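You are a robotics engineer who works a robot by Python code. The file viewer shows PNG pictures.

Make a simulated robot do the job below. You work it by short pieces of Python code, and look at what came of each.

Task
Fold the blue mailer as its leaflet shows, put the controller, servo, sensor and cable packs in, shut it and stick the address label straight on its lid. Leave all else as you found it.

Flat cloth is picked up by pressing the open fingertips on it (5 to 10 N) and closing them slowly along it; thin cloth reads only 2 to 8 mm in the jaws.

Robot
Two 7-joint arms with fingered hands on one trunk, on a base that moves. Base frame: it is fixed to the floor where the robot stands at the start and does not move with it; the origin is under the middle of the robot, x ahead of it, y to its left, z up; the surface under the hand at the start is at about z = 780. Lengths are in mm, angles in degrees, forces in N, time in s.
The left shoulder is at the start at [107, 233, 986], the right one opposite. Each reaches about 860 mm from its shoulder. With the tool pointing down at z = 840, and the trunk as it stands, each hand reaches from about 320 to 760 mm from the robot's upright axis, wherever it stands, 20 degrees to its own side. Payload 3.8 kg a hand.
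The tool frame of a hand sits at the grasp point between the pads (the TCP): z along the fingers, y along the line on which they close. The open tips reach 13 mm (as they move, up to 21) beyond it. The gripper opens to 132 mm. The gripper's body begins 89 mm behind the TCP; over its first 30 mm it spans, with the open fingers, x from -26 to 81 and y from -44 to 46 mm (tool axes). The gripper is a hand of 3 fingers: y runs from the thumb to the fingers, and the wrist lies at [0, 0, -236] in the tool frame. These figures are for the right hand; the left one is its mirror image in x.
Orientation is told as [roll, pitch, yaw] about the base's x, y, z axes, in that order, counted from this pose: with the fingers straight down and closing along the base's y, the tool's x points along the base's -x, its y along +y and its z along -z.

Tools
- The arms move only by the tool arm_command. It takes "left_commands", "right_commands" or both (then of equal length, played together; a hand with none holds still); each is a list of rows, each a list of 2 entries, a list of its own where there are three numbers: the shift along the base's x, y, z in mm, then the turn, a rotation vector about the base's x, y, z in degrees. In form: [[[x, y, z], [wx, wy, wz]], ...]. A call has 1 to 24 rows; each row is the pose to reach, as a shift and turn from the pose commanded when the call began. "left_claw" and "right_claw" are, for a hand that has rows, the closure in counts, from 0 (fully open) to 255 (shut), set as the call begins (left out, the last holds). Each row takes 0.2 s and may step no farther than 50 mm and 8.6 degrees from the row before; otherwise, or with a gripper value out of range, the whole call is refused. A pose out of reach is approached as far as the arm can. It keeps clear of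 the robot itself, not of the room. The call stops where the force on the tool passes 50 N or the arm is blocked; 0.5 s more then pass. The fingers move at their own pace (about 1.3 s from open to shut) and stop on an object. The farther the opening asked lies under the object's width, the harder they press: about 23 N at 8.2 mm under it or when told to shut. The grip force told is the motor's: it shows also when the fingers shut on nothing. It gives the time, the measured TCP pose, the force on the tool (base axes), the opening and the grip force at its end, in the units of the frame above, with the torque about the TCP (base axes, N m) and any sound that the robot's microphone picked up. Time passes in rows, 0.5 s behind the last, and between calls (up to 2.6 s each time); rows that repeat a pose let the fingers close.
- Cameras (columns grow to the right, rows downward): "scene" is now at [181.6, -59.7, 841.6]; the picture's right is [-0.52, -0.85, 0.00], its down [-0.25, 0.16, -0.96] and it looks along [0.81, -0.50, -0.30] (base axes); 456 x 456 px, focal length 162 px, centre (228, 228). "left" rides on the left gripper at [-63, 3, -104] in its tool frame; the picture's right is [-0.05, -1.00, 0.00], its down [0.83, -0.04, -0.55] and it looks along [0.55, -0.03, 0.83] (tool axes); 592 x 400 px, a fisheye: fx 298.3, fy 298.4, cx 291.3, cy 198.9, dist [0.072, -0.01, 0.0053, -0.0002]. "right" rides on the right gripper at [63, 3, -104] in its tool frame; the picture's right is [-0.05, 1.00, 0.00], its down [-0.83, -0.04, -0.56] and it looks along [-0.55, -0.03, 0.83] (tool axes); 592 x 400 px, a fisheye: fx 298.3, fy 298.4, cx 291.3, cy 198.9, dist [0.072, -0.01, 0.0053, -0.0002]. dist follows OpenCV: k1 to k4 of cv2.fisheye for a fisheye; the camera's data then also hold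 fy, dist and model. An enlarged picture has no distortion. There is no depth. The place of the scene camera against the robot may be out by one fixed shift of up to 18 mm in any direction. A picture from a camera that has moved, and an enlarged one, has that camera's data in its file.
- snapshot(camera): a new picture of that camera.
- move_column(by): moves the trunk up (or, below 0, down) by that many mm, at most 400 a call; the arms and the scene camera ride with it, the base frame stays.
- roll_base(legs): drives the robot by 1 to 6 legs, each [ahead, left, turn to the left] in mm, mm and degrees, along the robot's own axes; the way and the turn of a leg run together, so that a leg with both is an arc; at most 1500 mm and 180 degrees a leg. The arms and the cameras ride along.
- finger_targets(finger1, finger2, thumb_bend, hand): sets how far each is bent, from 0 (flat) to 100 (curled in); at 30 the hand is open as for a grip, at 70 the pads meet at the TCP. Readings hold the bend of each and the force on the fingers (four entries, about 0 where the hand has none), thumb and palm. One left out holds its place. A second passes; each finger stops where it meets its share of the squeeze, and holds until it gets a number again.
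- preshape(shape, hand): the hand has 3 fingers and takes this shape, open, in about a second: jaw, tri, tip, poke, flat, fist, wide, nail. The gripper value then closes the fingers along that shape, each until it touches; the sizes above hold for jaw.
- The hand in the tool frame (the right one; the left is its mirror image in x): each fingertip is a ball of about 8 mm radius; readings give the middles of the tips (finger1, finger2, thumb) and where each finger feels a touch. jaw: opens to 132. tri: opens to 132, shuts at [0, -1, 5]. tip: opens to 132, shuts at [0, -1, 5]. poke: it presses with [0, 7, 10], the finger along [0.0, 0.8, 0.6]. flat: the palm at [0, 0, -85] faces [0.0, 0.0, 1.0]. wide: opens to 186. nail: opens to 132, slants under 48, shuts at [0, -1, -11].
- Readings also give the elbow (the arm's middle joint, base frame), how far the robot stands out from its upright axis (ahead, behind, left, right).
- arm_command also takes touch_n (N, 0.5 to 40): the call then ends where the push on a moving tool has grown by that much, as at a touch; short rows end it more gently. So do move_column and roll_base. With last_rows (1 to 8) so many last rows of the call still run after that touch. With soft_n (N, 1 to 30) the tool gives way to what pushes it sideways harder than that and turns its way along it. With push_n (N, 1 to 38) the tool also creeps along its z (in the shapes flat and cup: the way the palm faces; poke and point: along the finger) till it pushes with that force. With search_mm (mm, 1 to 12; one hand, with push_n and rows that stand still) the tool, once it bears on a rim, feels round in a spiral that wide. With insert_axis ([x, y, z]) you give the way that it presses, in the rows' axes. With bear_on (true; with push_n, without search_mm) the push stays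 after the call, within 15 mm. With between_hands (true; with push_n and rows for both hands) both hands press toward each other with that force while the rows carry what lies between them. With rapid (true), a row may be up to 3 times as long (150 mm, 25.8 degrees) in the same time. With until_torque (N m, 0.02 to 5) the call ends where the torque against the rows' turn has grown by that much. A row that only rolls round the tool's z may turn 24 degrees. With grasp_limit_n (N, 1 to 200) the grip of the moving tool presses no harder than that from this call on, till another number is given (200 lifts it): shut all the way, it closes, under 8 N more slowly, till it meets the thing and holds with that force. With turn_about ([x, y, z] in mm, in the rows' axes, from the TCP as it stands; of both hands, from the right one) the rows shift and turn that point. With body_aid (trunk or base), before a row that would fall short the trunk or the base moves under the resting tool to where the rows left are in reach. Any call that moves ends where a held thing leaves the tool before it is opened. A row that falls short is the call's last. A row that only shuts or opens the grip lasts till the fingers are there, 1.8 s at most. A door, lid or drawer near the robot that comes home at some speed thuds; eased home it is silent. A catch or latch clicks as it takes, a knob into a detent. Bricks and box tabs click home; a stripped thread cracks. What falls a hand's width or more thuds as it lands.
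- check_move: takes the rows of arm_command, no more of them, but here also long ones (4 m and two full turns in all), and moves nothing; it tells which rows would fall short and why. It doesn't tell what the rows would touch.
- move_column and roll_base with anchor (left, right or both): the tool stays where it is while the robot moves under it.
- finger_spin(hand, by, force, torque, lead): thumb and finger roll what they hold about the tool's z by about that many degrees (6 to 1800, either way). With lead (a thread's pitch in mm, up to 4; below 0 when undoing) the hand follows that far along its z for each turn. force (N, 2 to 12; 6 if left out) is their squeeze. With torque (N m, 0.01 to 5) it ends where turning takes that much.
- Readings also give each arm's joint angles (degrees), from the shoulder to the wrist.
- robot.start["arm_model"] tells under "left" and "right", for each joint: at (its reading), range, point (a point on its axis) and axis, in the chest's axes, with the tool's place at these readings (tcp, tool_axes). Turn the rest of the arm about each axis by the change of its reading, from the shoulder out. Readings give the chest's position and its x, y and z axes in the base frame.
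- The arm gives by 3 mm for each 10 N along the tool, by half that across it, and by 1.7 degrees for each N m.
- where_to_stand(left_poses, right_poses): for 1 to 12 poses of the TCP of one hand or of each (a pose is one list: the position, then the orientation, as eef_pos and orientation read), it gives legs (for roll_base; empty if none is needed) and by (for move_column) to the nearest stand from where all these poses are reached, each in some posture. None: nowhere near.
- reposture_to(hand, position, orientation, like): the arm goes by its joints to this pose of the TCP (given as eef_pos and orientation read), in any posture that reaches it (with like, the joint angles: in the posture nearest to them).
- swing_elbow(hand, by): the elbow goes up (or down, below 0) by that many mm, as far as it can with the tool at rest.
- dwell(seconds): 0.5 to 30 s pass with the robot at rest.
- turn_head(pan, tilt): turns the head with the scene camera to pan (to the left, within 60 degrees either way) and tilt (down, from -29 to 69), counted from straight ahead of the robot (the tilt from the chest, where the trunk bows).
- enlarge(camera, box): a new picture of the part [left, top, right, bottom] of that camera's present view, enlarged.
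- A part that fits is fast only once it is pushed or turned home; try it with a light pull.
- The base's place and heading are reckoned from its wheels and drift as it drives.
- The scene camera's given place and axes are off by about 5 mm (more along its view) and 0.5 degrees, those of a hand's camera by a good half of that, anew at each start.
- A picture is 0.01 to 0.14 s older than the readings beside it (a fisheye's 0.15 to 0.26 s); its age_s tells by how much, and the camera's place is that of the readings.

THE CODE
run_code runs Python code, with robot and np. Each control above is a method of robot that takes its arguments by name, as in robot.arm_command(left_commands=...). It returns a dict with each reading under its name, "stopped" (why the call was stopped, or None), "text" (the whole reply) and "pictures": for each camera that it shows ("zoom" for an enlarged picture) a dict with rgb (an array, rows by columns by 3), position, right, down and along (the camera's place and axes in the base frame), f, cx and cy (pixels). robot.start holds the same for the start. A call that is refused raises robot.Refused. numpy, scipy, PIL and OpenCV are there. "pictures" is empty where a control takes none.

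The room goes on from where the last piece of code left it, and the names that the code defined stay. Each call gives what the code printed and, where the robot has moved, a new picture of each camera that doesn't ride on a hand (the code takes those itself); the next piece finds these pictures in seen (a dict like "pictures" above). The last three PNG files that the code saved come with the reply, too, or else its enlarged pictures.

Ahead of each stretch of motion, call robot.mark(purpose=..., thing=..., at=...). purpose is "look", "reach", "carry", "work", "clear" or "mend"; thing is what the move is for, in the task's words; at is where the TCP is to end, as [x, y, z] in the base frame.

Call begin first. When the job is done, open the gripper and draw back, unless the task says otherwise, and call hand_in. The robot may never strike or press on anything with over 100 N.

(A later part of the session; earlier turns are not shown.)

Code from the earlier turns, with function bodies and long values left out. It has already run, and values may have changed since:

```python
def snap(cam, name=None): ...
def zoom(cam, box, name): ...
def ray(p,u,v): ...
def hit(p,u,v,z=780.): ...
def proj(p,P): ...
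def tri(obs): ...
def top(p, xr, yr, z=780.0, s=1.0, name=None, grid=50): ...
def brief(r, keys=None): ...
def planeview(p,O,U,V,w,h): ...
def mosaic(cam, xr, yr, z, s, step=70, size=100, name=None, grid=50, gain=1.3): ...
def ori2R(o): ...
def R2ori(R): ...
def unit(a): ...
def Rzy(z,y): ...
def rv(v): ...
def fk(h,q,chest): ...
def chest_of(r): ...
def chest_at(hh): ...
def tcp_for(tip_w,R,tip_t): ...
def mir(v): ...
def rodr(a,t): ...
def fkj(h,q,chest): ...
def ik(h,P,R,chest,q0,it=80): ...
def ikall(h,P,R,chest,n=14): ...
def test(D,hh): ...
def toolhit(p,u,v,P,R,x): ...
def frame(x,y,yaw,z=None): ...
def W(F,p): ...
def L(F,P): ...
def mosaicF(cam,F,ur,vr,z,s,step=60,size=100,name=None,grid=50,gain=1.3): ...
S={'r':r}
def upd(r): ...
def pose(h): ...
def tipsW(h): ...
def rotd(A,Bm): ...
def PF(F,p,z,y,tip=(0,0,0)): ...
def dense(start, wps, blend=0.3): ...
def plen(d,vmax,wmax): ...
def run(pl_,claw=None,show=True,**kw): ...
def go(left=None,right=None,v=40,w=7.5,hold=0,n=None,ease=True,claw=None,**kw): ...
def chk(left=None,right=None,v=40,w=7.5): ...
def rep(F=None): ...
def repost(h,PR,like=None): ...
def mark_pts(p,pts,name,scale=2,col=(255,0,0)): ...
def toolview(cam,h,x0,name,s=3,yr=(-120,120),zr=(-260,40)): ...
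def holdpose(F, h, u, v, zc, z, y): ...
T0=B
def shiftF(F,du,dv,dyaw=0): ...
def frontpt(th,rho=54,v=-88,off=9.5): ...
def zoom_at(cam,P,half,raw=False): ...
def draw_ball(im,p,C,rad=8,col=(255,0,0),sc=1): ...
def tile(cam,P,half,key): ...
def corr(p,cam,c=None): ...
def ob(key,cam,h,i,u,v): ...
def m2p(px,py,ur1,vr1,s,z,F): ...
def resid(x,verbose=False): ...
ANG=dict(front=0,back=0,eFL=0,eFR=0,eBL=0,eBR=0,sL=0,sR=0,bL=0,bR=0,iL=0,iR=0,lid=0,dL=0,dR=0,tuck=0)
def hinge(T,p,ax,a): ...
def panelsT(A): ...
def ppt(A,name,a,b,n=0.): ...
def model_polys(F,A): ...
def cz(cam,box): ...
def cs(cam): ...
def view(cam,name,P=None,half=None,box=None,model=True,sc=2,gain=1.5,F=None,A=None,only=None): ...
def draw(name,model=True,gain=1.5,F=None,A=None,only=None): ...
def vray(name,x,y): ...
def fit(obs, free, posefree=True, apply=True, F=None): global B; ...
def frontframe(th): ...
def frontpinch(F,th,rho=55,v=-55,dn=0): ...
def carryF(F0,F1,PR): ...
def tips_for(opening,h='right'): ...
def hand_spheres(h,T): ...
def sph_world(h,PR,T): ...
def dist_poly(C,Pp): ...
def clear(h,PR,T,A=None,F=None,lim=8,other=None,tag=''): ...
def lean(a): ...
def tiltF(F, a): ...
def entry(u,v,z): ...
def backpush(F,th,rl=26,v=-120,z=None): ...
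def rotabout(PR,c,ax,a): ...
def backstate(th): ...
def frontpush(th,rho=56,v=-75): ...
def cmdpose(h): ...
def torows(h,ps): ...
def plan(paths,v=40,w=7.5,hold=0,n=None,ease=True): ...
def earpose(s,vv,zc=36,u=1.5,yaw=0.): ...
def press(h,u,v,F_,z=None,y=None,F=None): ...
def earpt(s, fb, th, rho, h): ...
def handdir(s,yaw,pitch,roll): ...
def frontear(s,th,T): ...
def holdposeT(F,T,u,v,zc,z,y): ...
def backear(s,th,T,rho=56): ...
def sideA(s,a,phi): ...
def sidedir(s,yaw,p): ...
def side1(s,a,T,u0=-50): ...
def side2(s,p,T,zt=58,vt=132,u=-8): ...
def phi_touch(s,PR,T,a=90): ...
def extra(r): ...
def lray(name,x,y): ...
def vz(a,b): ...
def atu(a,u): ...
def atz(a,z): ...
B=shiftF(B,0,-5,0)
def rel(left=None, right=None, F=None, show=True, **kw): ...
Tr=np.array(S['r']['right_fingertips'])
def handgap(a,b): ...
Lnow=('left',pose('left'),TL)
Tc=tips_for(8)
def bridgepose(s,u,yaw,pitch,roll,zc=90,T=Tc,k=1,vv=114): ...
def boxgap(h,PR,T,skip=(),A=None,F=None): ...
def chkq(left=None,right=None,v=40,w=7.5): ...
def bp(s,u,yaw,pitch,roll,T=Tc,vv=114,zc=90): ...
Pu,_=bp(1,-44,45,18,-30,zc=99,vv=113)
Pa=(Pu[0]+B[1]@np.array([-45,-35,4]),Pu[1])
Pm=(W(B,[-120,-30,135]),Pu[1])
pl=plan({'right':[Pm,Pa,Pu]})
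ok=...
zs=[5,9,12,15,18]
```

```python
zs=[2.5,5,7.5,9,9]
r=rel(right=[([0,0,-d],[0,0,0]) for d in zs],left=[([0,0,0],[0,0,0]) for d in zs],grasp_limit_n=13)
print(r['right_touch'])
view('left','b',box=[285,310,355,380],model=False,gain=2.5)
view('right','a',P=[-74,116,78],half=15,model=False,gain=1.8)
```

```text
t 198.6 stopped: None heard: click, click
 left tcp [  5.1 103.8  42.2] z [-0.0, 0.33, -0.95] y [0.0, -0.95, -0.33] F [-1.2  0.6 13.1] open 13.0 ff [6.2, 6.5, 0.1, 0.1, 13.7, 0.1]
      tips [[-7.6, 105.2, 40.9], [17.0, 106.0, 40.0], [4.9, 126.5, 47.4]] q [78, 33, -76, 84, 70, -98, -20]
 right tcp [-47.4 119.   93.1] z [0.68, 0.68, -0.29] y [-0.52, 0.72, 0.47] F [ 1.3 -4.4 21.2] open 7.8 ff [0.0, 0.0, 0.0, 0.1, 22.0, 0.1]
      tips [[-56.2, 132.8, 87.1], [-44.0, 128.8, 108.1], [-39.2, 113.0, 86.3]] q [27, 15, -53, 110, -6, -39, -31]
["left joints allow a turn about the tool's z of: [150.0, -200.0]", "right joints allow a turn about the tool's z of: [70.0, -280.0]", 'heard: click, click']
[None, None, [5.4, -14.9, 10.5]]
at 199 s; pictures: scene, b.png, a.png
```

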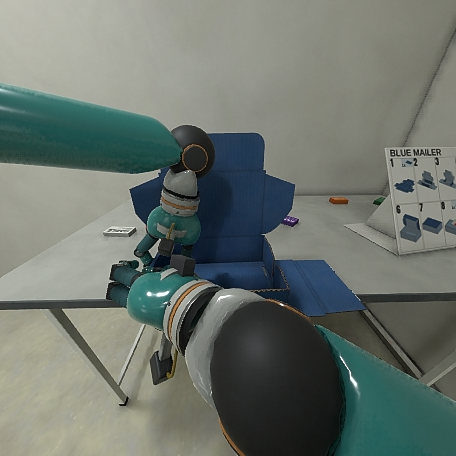

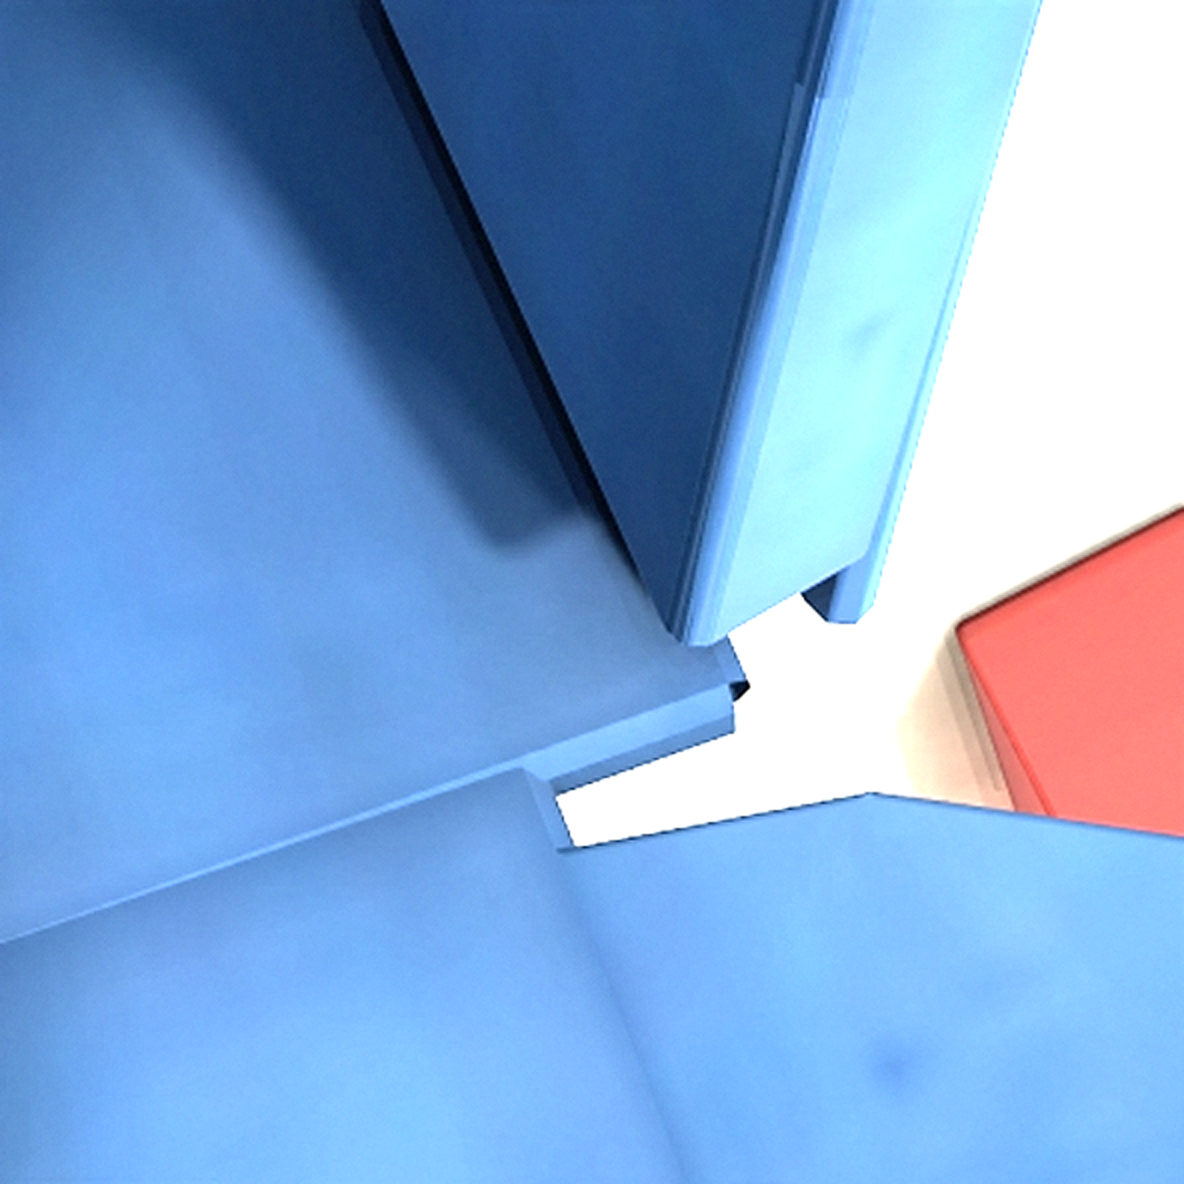

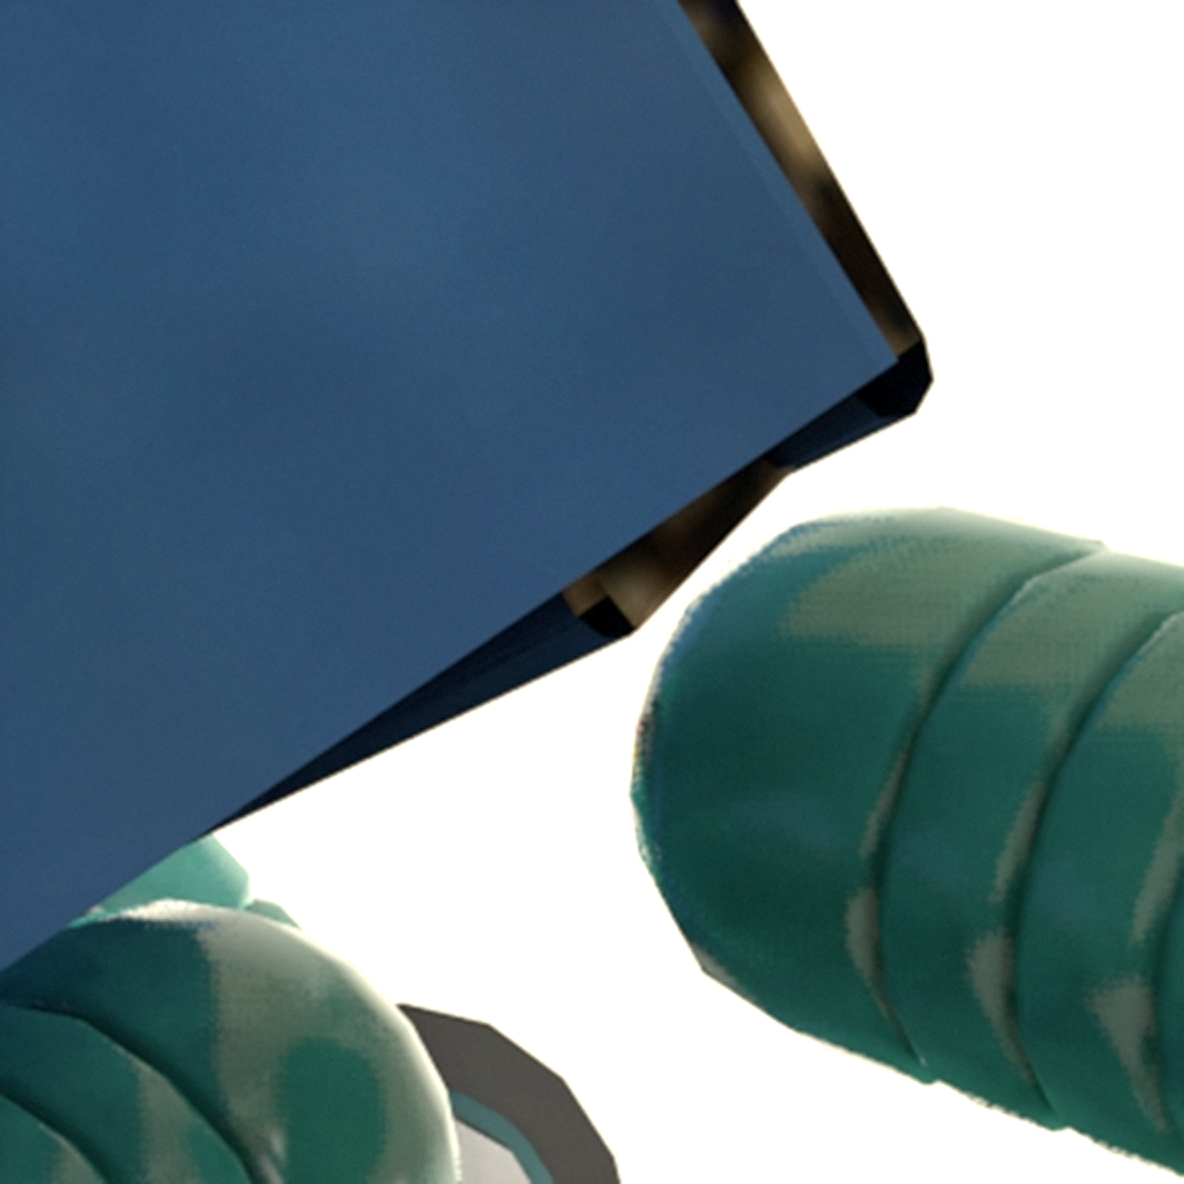

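```python
ANG.update(sL=90,bL=88,iL=92,front=88,back=89)
for op in (56,66):
    Tl=tips_for(op,'left')
    for vv in (34,38,42):
        H=holdposeT(B,Tl,22,vv,11,lean(8),[0,-1,0])
        sk=('f1tip','f2tip','thtip','f1d','f2d','thd')
        g=[boxgap('left',H,Tl,skip=sk,A=sideA(-1,90,ph)) for ph in (0,80,100,120)]
        print(op,vv,[(x[0],str(x[1]),x[2]) for x in g])
Tr=tips_for(56)
for a in (-8,5,25,45,65,88):
    PR,A=side1(-1,max(a,0),Tr)
    print(a,L(B,PR[0]).round(0)); clear('right',PR,Tr,A)
for p in (25,45,65,85,98):
    PR=side2(-1,p,Tr); ph=phi_touch(-1,PR,Tr); print(p,L(B,PR[0]).round(0),ph, handgap(('right',PR,Tr),('left',holdposeT(B,tips_for(60,'left'),22,40,11,lean(8),[0,-1,0]),tips_for(60,'left'))))
```

```text
56 34 [(11.8, 'thJ2', 'iL'), (11.8, 'thJ2', 'iL'), (9.6, 'f2J2', 'iR'), (11.8, 'thJ2', 'iL')]
56 38 [(7.8, 'thJ2', 'iL'), (7.8, 'thJ2', 'iL'), (7.8, 'thJ2', 'iL'), (7.8, 'thJ2', 'iL')]
56 42 [(3.8, 'thJ2', 'iL'), (3.8, 'thJ2', 'iL'), (3.8, 'thJ2', 'iL'), (3.8, 'thJ2', 'iL')]
66 34 [(10.3, 'thJ2', 'iL'), (10.3, 'thJ2', 'iL'), (7.7, 'f2J2', 'iR'), (10.3, 'thJ2', 'iL')]
66 38 [(6.3, 'thJ2', 'iL'), (6.3, 'thJ2', 'iL'), (6.3, 'thJ2', 'iL'), (6.3, 'thJ2', 'iL')]
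66 42 [(2.3, 'thJ2', 'iL'), (2.3, 'thJ2', 'iL'), (2.3, 'thJ2', 'iL'), (2.3, 'thJ2', 'iL')]
-8 [ -58. -275.  -39.]
 right {'f1d-iR': -9, 'f2d-iR': -9, 'f2tip-table': -3, 'f1J3-iR': -3, 'f2J3-iR': -3, 'f2d-table': 0, 'f1tip-iR': 0, 'f2tip-iR': 0, 'f1m-iR': 8}
5 [ -58. -276.  -23.]
 right {'f1d-iR': -8, 'f2d-iR': -7, 'f2J3-iR': -6, 'f1J3-iR': -4, 'f1tip-iR': -1, 'f2tip-iR': 1, 'f2tip-table': 1, 'f1m-iR': 5, 'f2m-iR': 7}
25 [ -58. -258.   36.]
 right {'f1J3-iR': -8, 'f1d-iR': -5, 'f1tip-iR': -3, 'f2J3-iR': -1, 'f2d-iR': 2, 'f2tip-iR': 3, 'f1m-iR': 4}
45 [ -56. -228.   72.]
 right {'f1tip-iR': -4, 'f1d-iR': -1, 'f1J3-iR': 1, 'f2tip-iR': 4, 'f2d-iR': 6, 'f2J3-iR': 8}
65 [ -32. -188.   95.]
 right {'f1tip-iR': -2, 'f2tip-iR': 2, 'f1d-iR': 5}
88 [  -8. -136.   99.]
 right {'f1tip-iR': 0, 'f2tip-iR': 0}
25 [  -8. -120.   93.] (np.float64(37.0), np.float64(43.15126923954156)) (np.float64(87.2), 'f2tip', 'f1J2')
45 [  -8. -109.   87.] (np.float64(67.0), np.float64(44.70665644312902)) (np.float64(61.9), 'f2tip', 'f1J2')
65 [  -8. -100.   78.] (np.float64(94.0), np.float64(50.043700776045256)) (np.float64(38.8), 'f2tip', 'f1J2')
85 [ -8. -96.  66.] (np.float64(117.0), np.float64(57.827972959731255)) (np.float64(24.1), 'f2J3', 'f1J2')
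98 [ -8. -95.  57.] (np.float64(130.0), np.float64(63.53332146479994)) (np.float64(13.3), 'f2m', 'f1J2')
at 199 s; pictures: none, as the robot has not moved
```

```python
Pn=pose('right'); R1=(Pn[0]+B[1]@np.array([-4,-2,14]),Pn[1])
z,y=sidedir(-1,25,25)
R4=PF(B,[-120,-260,95],z,y); R5=PF(B,[-95,-335,10],z,y); R6=PF(B,[-85,-325,-52],z,y)
pl1=plan({'right':[R1,Pa,Pm,R4,R5,R6]}); N=len(pl1['right'])
print(N,[(boxgap('right',p,Tr if i>7 else Tc)[0],float(handgap(('right',p,Tc),Lnow)[0])) for i,p in enumerate(pl1['right'])])
print(chkq(right=[R1,Pa,Pm,R4,R5,R6]))
for p in (R5,R6): clear('right',p,Tr)
for q in ([466,-692,780],[641,-639,780],[612,-648,1038],[588,-1082,780]): print(L(B,np.array(q,float)).round(0))
```

```text
18 [(10.8, 16.7), (13.9, 20.8), (24.3, 13.2), (34.9, 25.1), (45.4, 55.9), (47.7, 87.3), (42.9, 115.7), (38.9, 145.4), (40.1, 175.0), (65.5, 203.8), (72.2, 232.4), (70.6, 261.3), (68.9, 289.4), (47.4, 315.1), (49.5, 343.4), (46.3, 370.1), (25.4, 375.6), (28.6, 377.1)]
18 rows; every row is in reach
 right {}
 right {}
[  82. -498.    0.]
[ 264. -475.    0.]
[ 233. -479.  258.]
[ 137. -903.    0.]
at 199 s; pictures: scene
```

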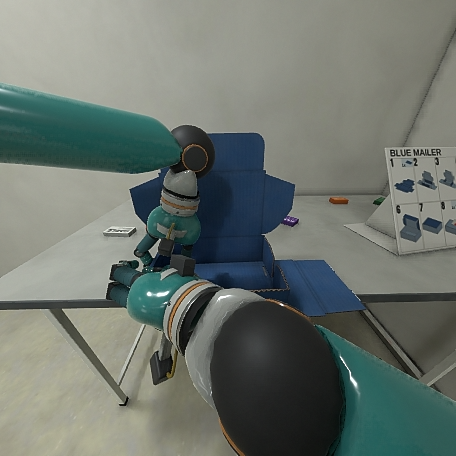

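```python
C=cmdpose('left'); ls=[]
for i in range(N):
    f=np.clip((i-3)/3,0,1); g=np.clip((i-6)/5,0,1)
    p=rotabout(C,W(B,[4,116,45]),[0,0,1],-2.2*g); ls.append((p[0]+[0,0,4*f],p[1]))
pl1['left']=ls
robot.mark(purpose='reach',thing='mailer right side wall',at=R6[0].round(0).tolist())
pa={h:v[:4] for h,v in pl1.items()}
r=run(pl1,claw={'right':178})
B=shiftF(B,-4.4,0,-2.2)
view('scene','c',box=[120,170,380,430],model=True,gain=1.6,sc=2)
view('right','a',model=True,gain=1.5,only=['sR','bR','iR','eFR','eBR','front'])
```

```text
t 202.9 stopped: None
 left tcp [  5.2 103.5  42.1] z [0.01, 0.32, -0.95] y [-0.03, -0.95, -0.32] F [-0.8  0.5  5.2] open 13.0 ff [6.8, 4.2, 0.0, 0.0, 11.1, 0.0]
      tips [[-7.5, 105.3, 40.8], [17.1, 105.2, 39.9], [6.1, 126.9, 45.2]] q [78, 33, -76, 86, 69, -98, -21]
 right tcp [ -84.2 -327.5  -57.3] z [0.36, 0.83, -0.43] y [0.19, 0.38, 0.9] F [ 0.3 -0.4 -0.3] open 56.5 ff [0.0, 0.0, 0.0, 0.0, 0.0, 0.1]
      tips [[-86.4, -305.4, -27.1], [-64.9, -314.3, -26.8], [-89.6, -338.3, -92.9]] q [54, 69, -108, 73, 29, 53, 28]
at 203 s; pictures: scene, c.png, a.png
```

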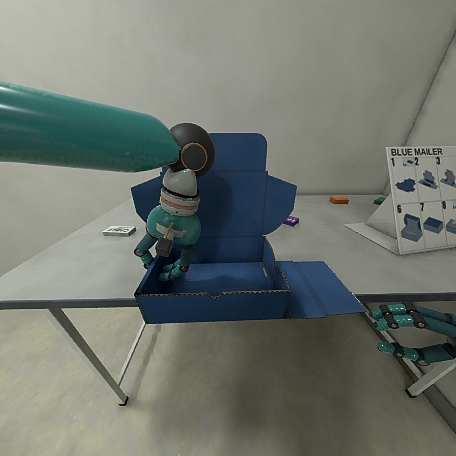

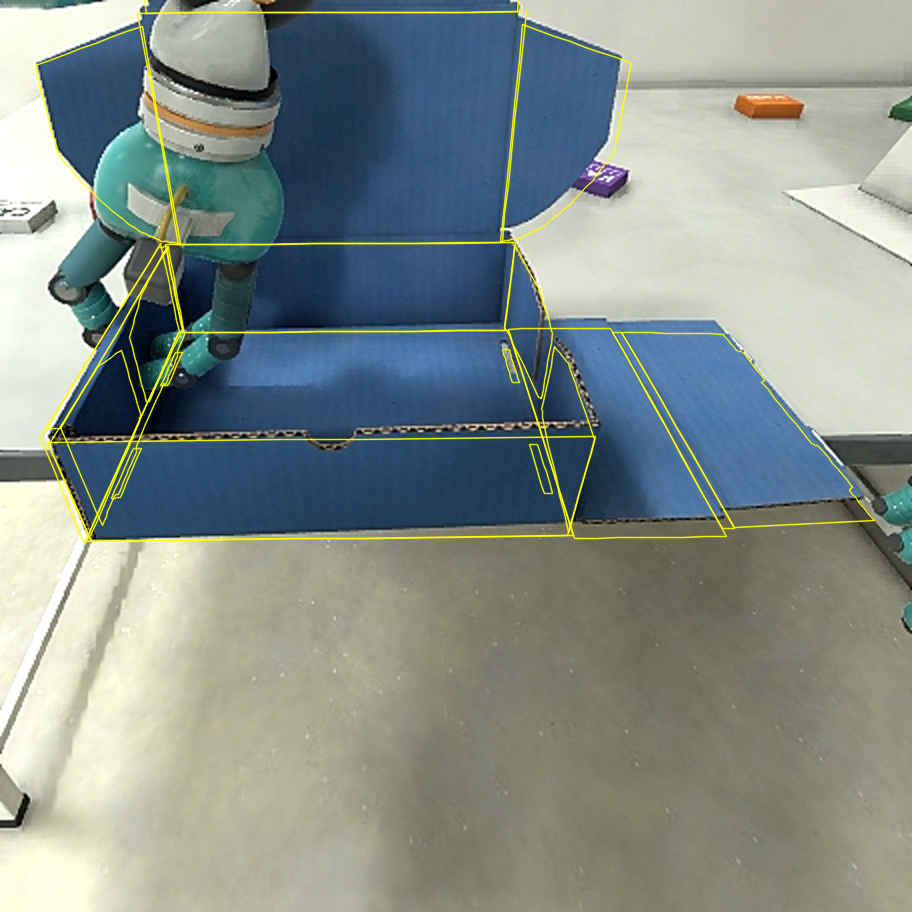

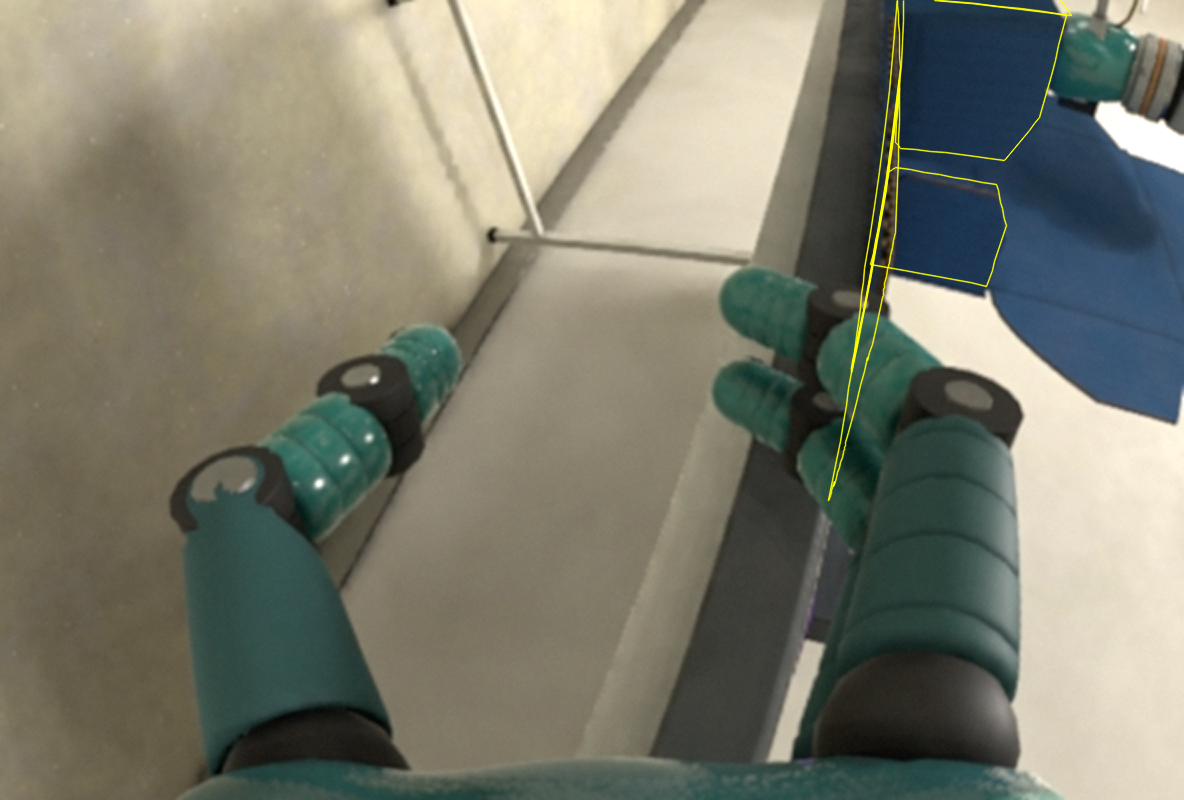

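```python
fit([('c',598,424,'front',-151.5,-118),('c',727,517,'sR',-78.3,-197),('c',860,497,'iR',-71,-276.5),('c',717,320,'iR',71,-276.5),('c',607,319,'sR',78.3,-197),('c',90,538,'sL',-78.3,121),('c',514,233,'back',152,-118)],['front','back'])
view('scene','c',box=[270,250,390,370],model=True,gain=1.6,sc=2,only=['sR','bR','iR','eFR','eBR','front'])
for vv in (-121,-258,-300): 
    # table edge in box frame
    a=L(B,W(T0,[-139,0,0])); b=L(B,W(T0,[-139,-300,0])); print(vv,np.interp(-vv,[-a[1],-b[1]],[a[0],b[0]]))
print(atz(('c',830,436),0), atz(('c',900,435),0))
rep()
```

```text
shift [ 5.9 -2.7  1.3] {'front': np.float64(86.7), 'back': np.float64(87.0)} res [0.8 1.5 1.5 2.5 0.5 2.4 1.2]
box in table frame [-110.9    0.8] 0.7
-121 -29.677901586348625
-258 -31.46790735245075
-300 -32.016668244248486
[ -61.5 -310.3    0. ] [ -61.8 -328.2    0. ]
t 202.9 stopped: None
 left tcp [  2.1 106.4  42.1] z [0.01, 0.32, -0.95] y [-0.02, -0.95, -0.32] F [-0.8  0.5  5.2] open 13.0 ff [6.8, 4.2, 0.0, 0.0, 11.1, 0.0]
      tips [[-10.6, 108.0, 40.8], [14.0, 108.4, 39.9], [2.6, 129.9, 45.2]] q [78, 33, -76, 86, 69, -98, -21]
 right tcp [ -80.4 -326.   -57.3] z [0.34, 0.84, -0.43] y [0.18, 0.39, 0.9] F [ 0.3 -0.4 -0.3] open 56.5 ff [0.0, 0.0, 0.0, 0.0, 0.0, 0.1]
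      tips [[-83.0, -303.9, -27.1], [-61.3, -312.5, -26.8], [-85.6, -336.8, -92.9]] q [54, 69, -108, 73, 29, 53, 28]
at 203 s; pictures: c.png
```

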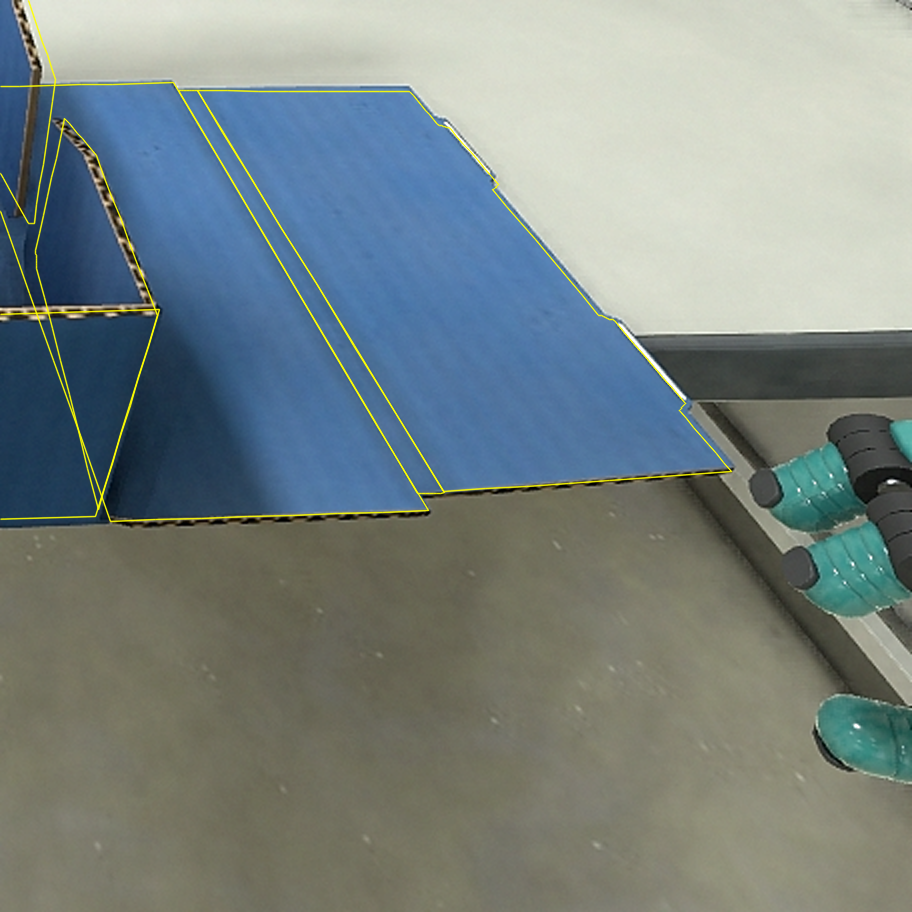

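```python
Tl=tips_for(60,'left'); Tr=np.array(S['r']['right_fingertips'])
C=cmdpose('left')
L1=PF(B,[4,100,70],*sidedir(1,0,102)); L2=PF(B,[8,92,103],*sidedir(1,0,96)); L3=PF(B,[20,42,100],lean(6),[0,-1,0]); L4=holdposeT(B,Tl,22,38,22,lean(8),[0,-1,0])
pl=plan({'left':[L1,L2,L3,L4]},v=35); pl['left']=[C]*3+pl['left']; N=len(pl['left'])
S0,_=side1(-1,0,Tr,u0=-54); S0=(S0[0]+[0,0,-22],S0[1])
pl['right']=[cmdpose('right')]*(N-5)+plan({'right':[S0]},n=5)['right']
print([(boxgap('left',p,Tl)[0],str(boxgap('left',p,Tl)[1])) for p in pl['left']]); clear('right',S0,Tr)
sw=[S0]+[side1(-1,a,Tr,u0=-54)[0] for a in (5,15,25,35,45,55,65,75,88)]+[side2(-1,p,Tr,vt=130) for p in (25,45,65,85,96)]
print(chkq(left=[L1,L2,L3,L4])); print(chkq(right=sw))
```

```text
[(12.3, 'f1tip'), (12.3, 'f1tip'), (12.3, 'f1tip'), (11.3, 'thtip'), (8.0, 'thtip'), (13.5, 'thtip'), (23.8, 'thtip'), (18.0, 'thJ3'), (9.0, 'thJ2'), (7.2, 'thJ2')]
 right {'f1m-iR': -4, 'f2m-iR': -2, 'f2J3-iR': 2, 'f1J2-iR': 3, 'f1J3-iR': 3, 'f2tip-table': 4, 'f2J2-iR': 7}
6 rows; every row is in reach
19 rows; every row is in reach
at 203 s; pictures: scene
```

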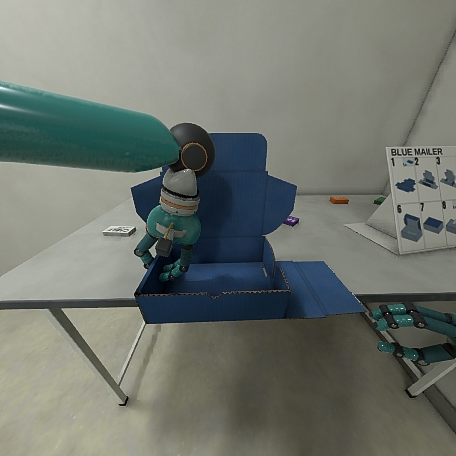

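```python
pl=plan({'left':[L1,L2,L3,L4]},v=27); pl['left']=[C]*3+pl['left']; N=len(pl['left'])
S0=(S0[0]+[0,0,-9],S0[1])
pl['right']=[cmdpose('right')]*(N-5)+plan({'right':[S0]},n=5)['right']
robot.mark(purpose='reach',thing='mailer floor (hold down) and right side wall',at=L4[0].round(0).tolist())
r=run(pl,claw={'left':140},grasp_limit_n=200)
view('scene','c',box=[120,200,400,360],model=True,gain=1.6,sc=2)
view('left','a',model=True,gain=1.8)
```

```text
t 207.8 stopped: None
 left tcp [25.5 38.2 27.6] z [0.14, -0.02, -0.99] y [-0.01, -1.0, 0.02] F [-0.3  0.1 -0.4] open 59.5 ff [0.0, 0.0, 0.0, 0.0, 0.0, 0.1]
      tips [[13.8, 0.8, 22.3], [37.4, 1.0, 24.6], [26.1, 76.7, 22.6]] q [72, 34, -69, 88, 64, -82, -20]
 right tcp [ -64.7 -273.3  -69.8] z [0.38, 0.82, -0.42] y [0.18, 0.38, 0.91] F [-0.4 -0.2  0.4] open 56.5 ff [0.1, 0.0, 0.0, 0.0, 0.1, 0.1]
      tips [[-67.0, -251.0, -39.7], [-45.7, -260.4, -39.0], [-69.7, -284.1, -105.4]] q [52, 65, -103, 78, 33, 44, 24]
at 208 s; pictures: scene, c.png, a.png
```

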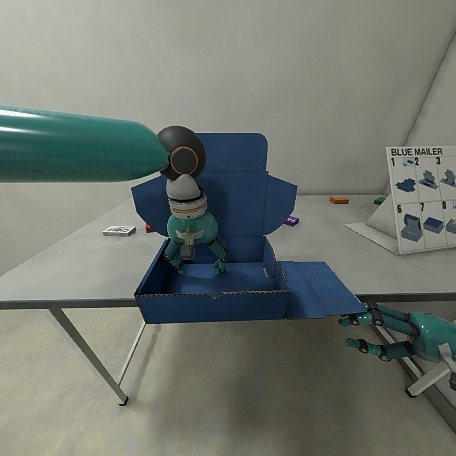

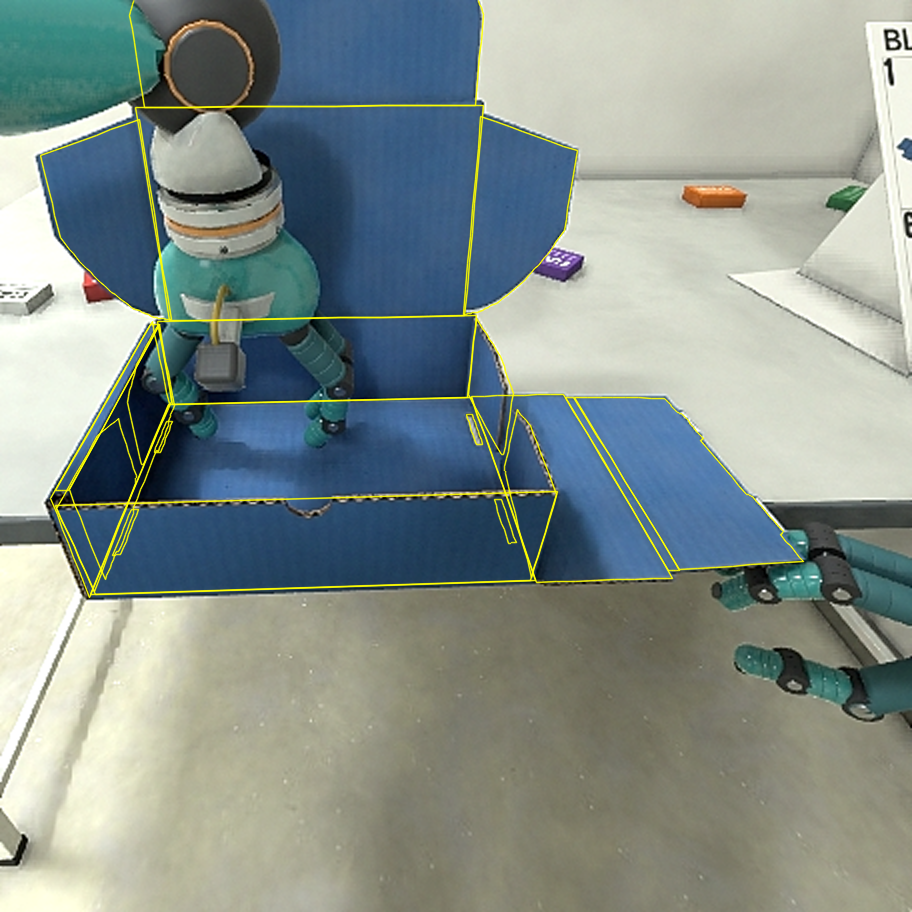

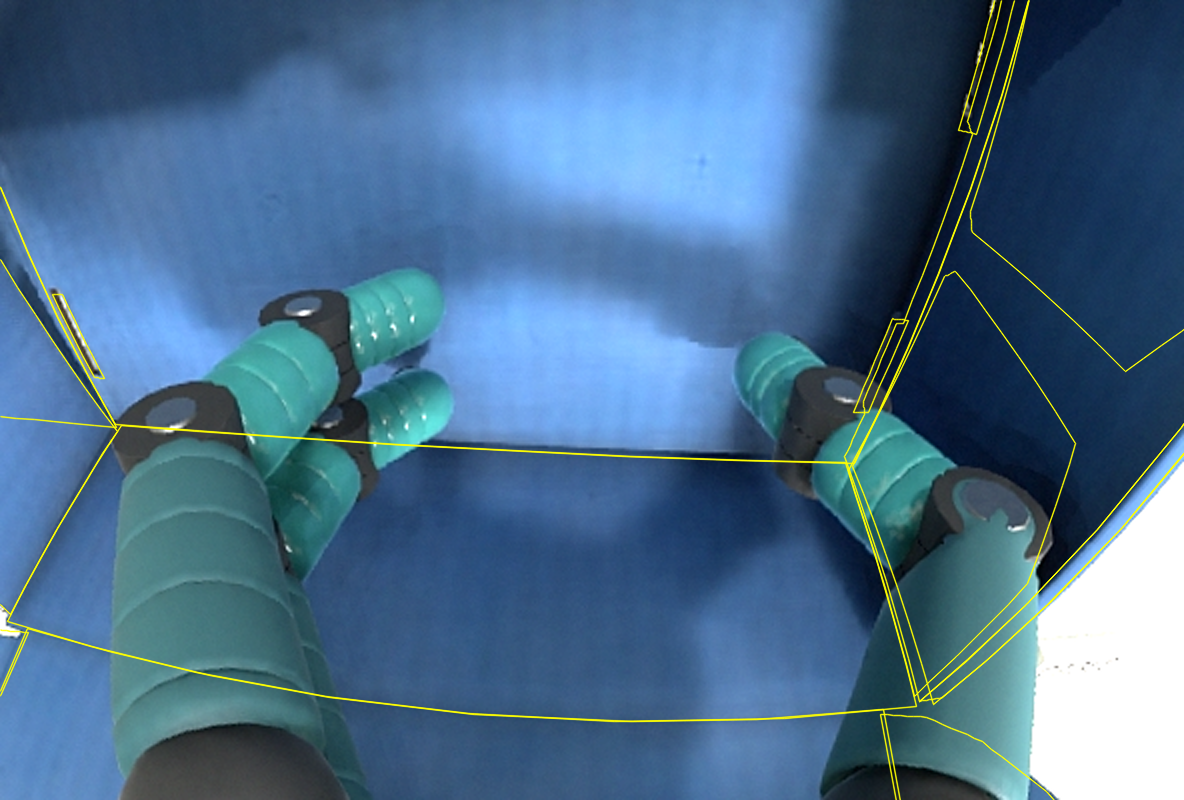

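```python
robot.mark(purpose='work',thing='mailer right side wall',at=side1(-1,88,Tr,u0=-52)[0][0].round(0).tolist())
H=press('left',22,38,28)
r=go(left=[H],v=10,show=False)
r=go(right=[side1(-1,a,Tr,u0=-52)[0] for a in (0,5,15,25,35,45)],v=22)
ANG.update(side1(-1,45,Tr)[1])
view('scene','c',box=[220,200,380,360],model=True,gain=1.6,sc=2)
```

```text
t 211.3 stopped: None
 left tcp [27.  39.5 17.9] z [0.13, -0.02, -0.99] y [0.0, -1.0, 0.02] F [-6.2  5.4 24.1] open 58.6 ff [12.6, 0.1, 0.1, 0.0, 11.9, 0.1]
      tips [[15.6, 1.9, 11.6], [39.2, 2.4, 15.0], [27.0, 79.2, 13.4]] q [72, 33, -69, 86, 64, -80, -21]
 right tcp [ -56.1 -230.7   74.5] z [0.31, 0.86, -0.4] y [0.13, 0.38, 0.92] F [ 0.  -1.  -0.2] open 55.8 ff [1.0, 0.0, 0.0, 0.0, 0.0, 0.0]
      tips [[-60.9, -209.5, 104.5], [-38.7, -216.8, 105.8], [-59.7, -241.1, 38.6]] q [70, 80, -107, 102, 27, 35, 35]
at 211 s; pictures: scene, c.png
```

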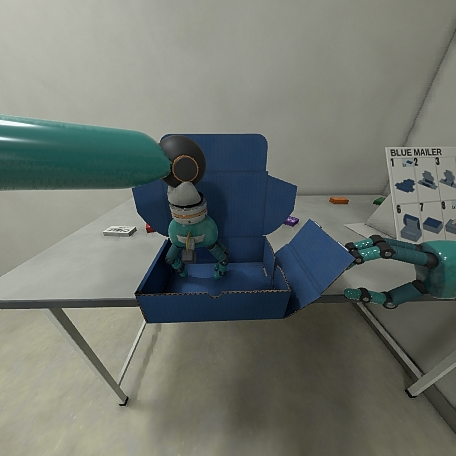

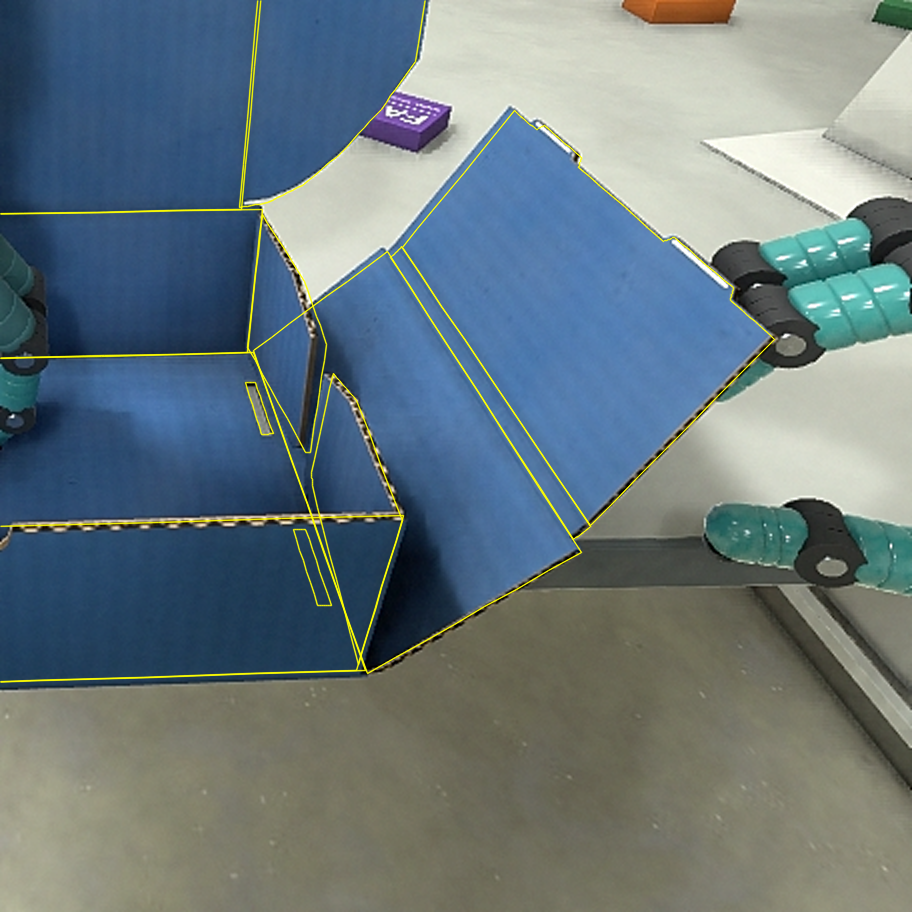

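```python
r=go(right=[side1(-1,a,Tr,u0=-52)[0] for a in (55,65,75,88)]+[side2(-1,25,Tr,vt=130.5,u=-2)],v=20)
ANG.update(sideA(-1,90,36))
view('scene','c',box=[230,200,370,340],model=True,gain=1.6,sc=2)
view('left','a',box=[0,0,160,400],model=False,gain=1.8)
```

```text
t 213.4 stopped: None
 left tcp [27.1 39.7 17.8] z [0.13, -0.02, -0.99] y [0.0, -1.0, 0.02] F [-5.2  6.2 22.4] open 58.6 ff [11.1, 0.1, 0.0, 0.0, 11.5, 0.1]
      tips [[15.9, 1.1, 12.1], [39.4, 2.7, 14.9], [27.2, 79.4, 13.3]] q [72, 34, -70, 87, 64, -80, -21]
 right tcp [  -5.1 -117.6   94.3] z [-0.0, 0.91, -0.42] y [-0.0, 0.42, 0.91] F [-0.9 -2.3  2.2] open 56.3 ff [2.1, 0.4, 0.0, 0.0, 1.0, 0.0]
      tips [[-17.2, -98.3, 124.9], [6.4, -98.0, 125.3], [-4.8, -129.3, 58.6]] q [86, 58, -113, 84, 16, 46, 51]
at 213 s; pictures: scene, c.png, a.png
```

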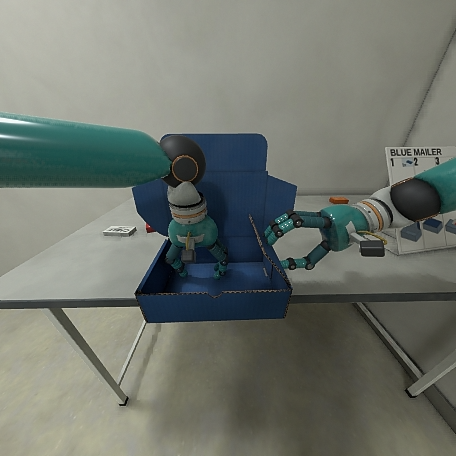

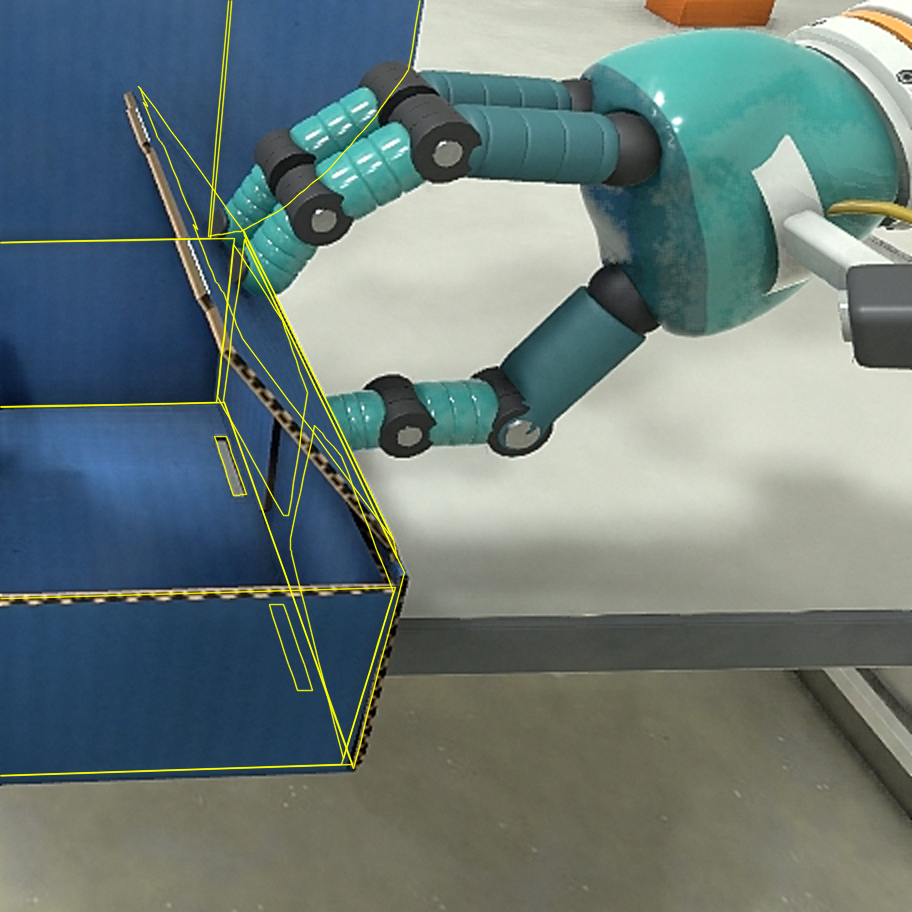

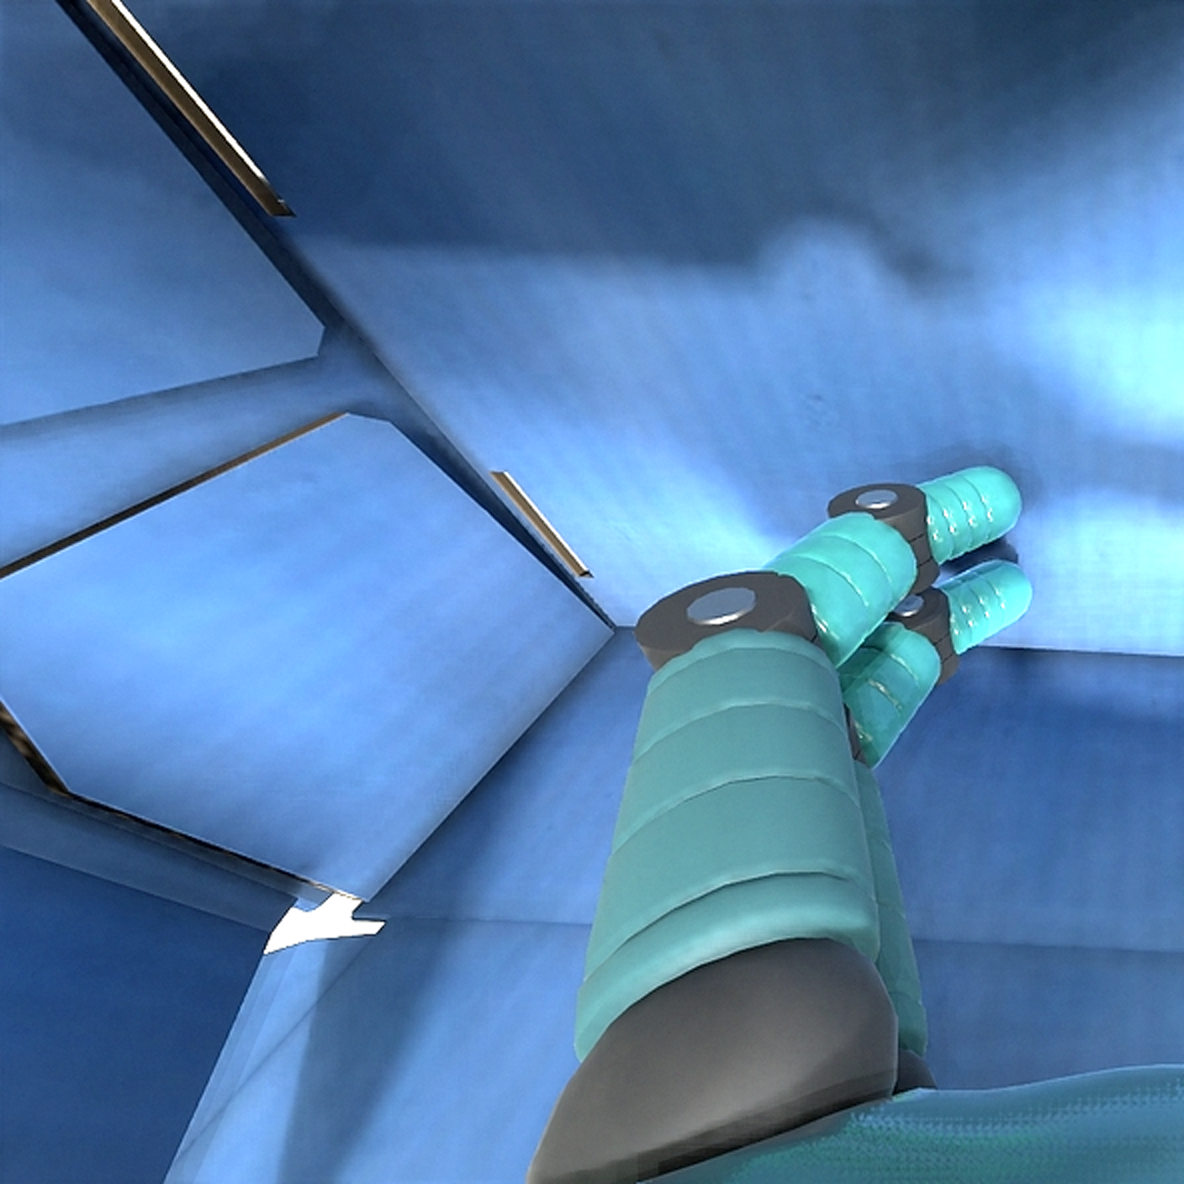

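```python
ANG.update(eFR=90,eBR=90)
robot.mark(purpose='work',thing='mailer right inner wall',at=side2(-1,96,Tr,vt=129,u=0)[0].round(0).tolist())
r=go(right=[side2(-1,p,Tr,vt=129.5,u=0,zt=57) for p in (35,45,55,65,75,85,95)],w=7)
ANG.update(sideA(-1,90,128))
view('scene','c',box=[255,255,315,315],model=False,gain=1.8,sc=2)
view('right','a',model=False,gain=1.8)
```

```text
t 216.4 stopped: None
 left tcp [27.3 39.6 17.9] z [0.13, -0.03, -0.99] y [-0.0, -1.0, 0.03] F [-4.8  5.  22.4] open 58.6 ff [12.4, 0.0, 0.0, 0.1, 10.0, 0.0]
      tips [[15.8, 1.0, 12.3], [39.3, 2.5, 15.2], [27.6, 79.3, 13.3]] q [72, 34, -70, 86, 64, -79, -21]
 right tcp [  2.  -92.2  58.4] z [0.0, -0.09, -1.0] y [0.0, 1.0, -0.09] F [-0.1 -0.1  2.1] open 56.9 ff [1.8, 0.0, 0.1, 0.0, 0.7, 0.0]
      tips [[-9.7, -56.8, 50.3], [13.9, -56.5, 50.4], [2.2, -129.6, 57.2]] q [126, 14, -147, 84, -30, 36, 133]
at 216 s; pictures: scene, c.png, a.png
```

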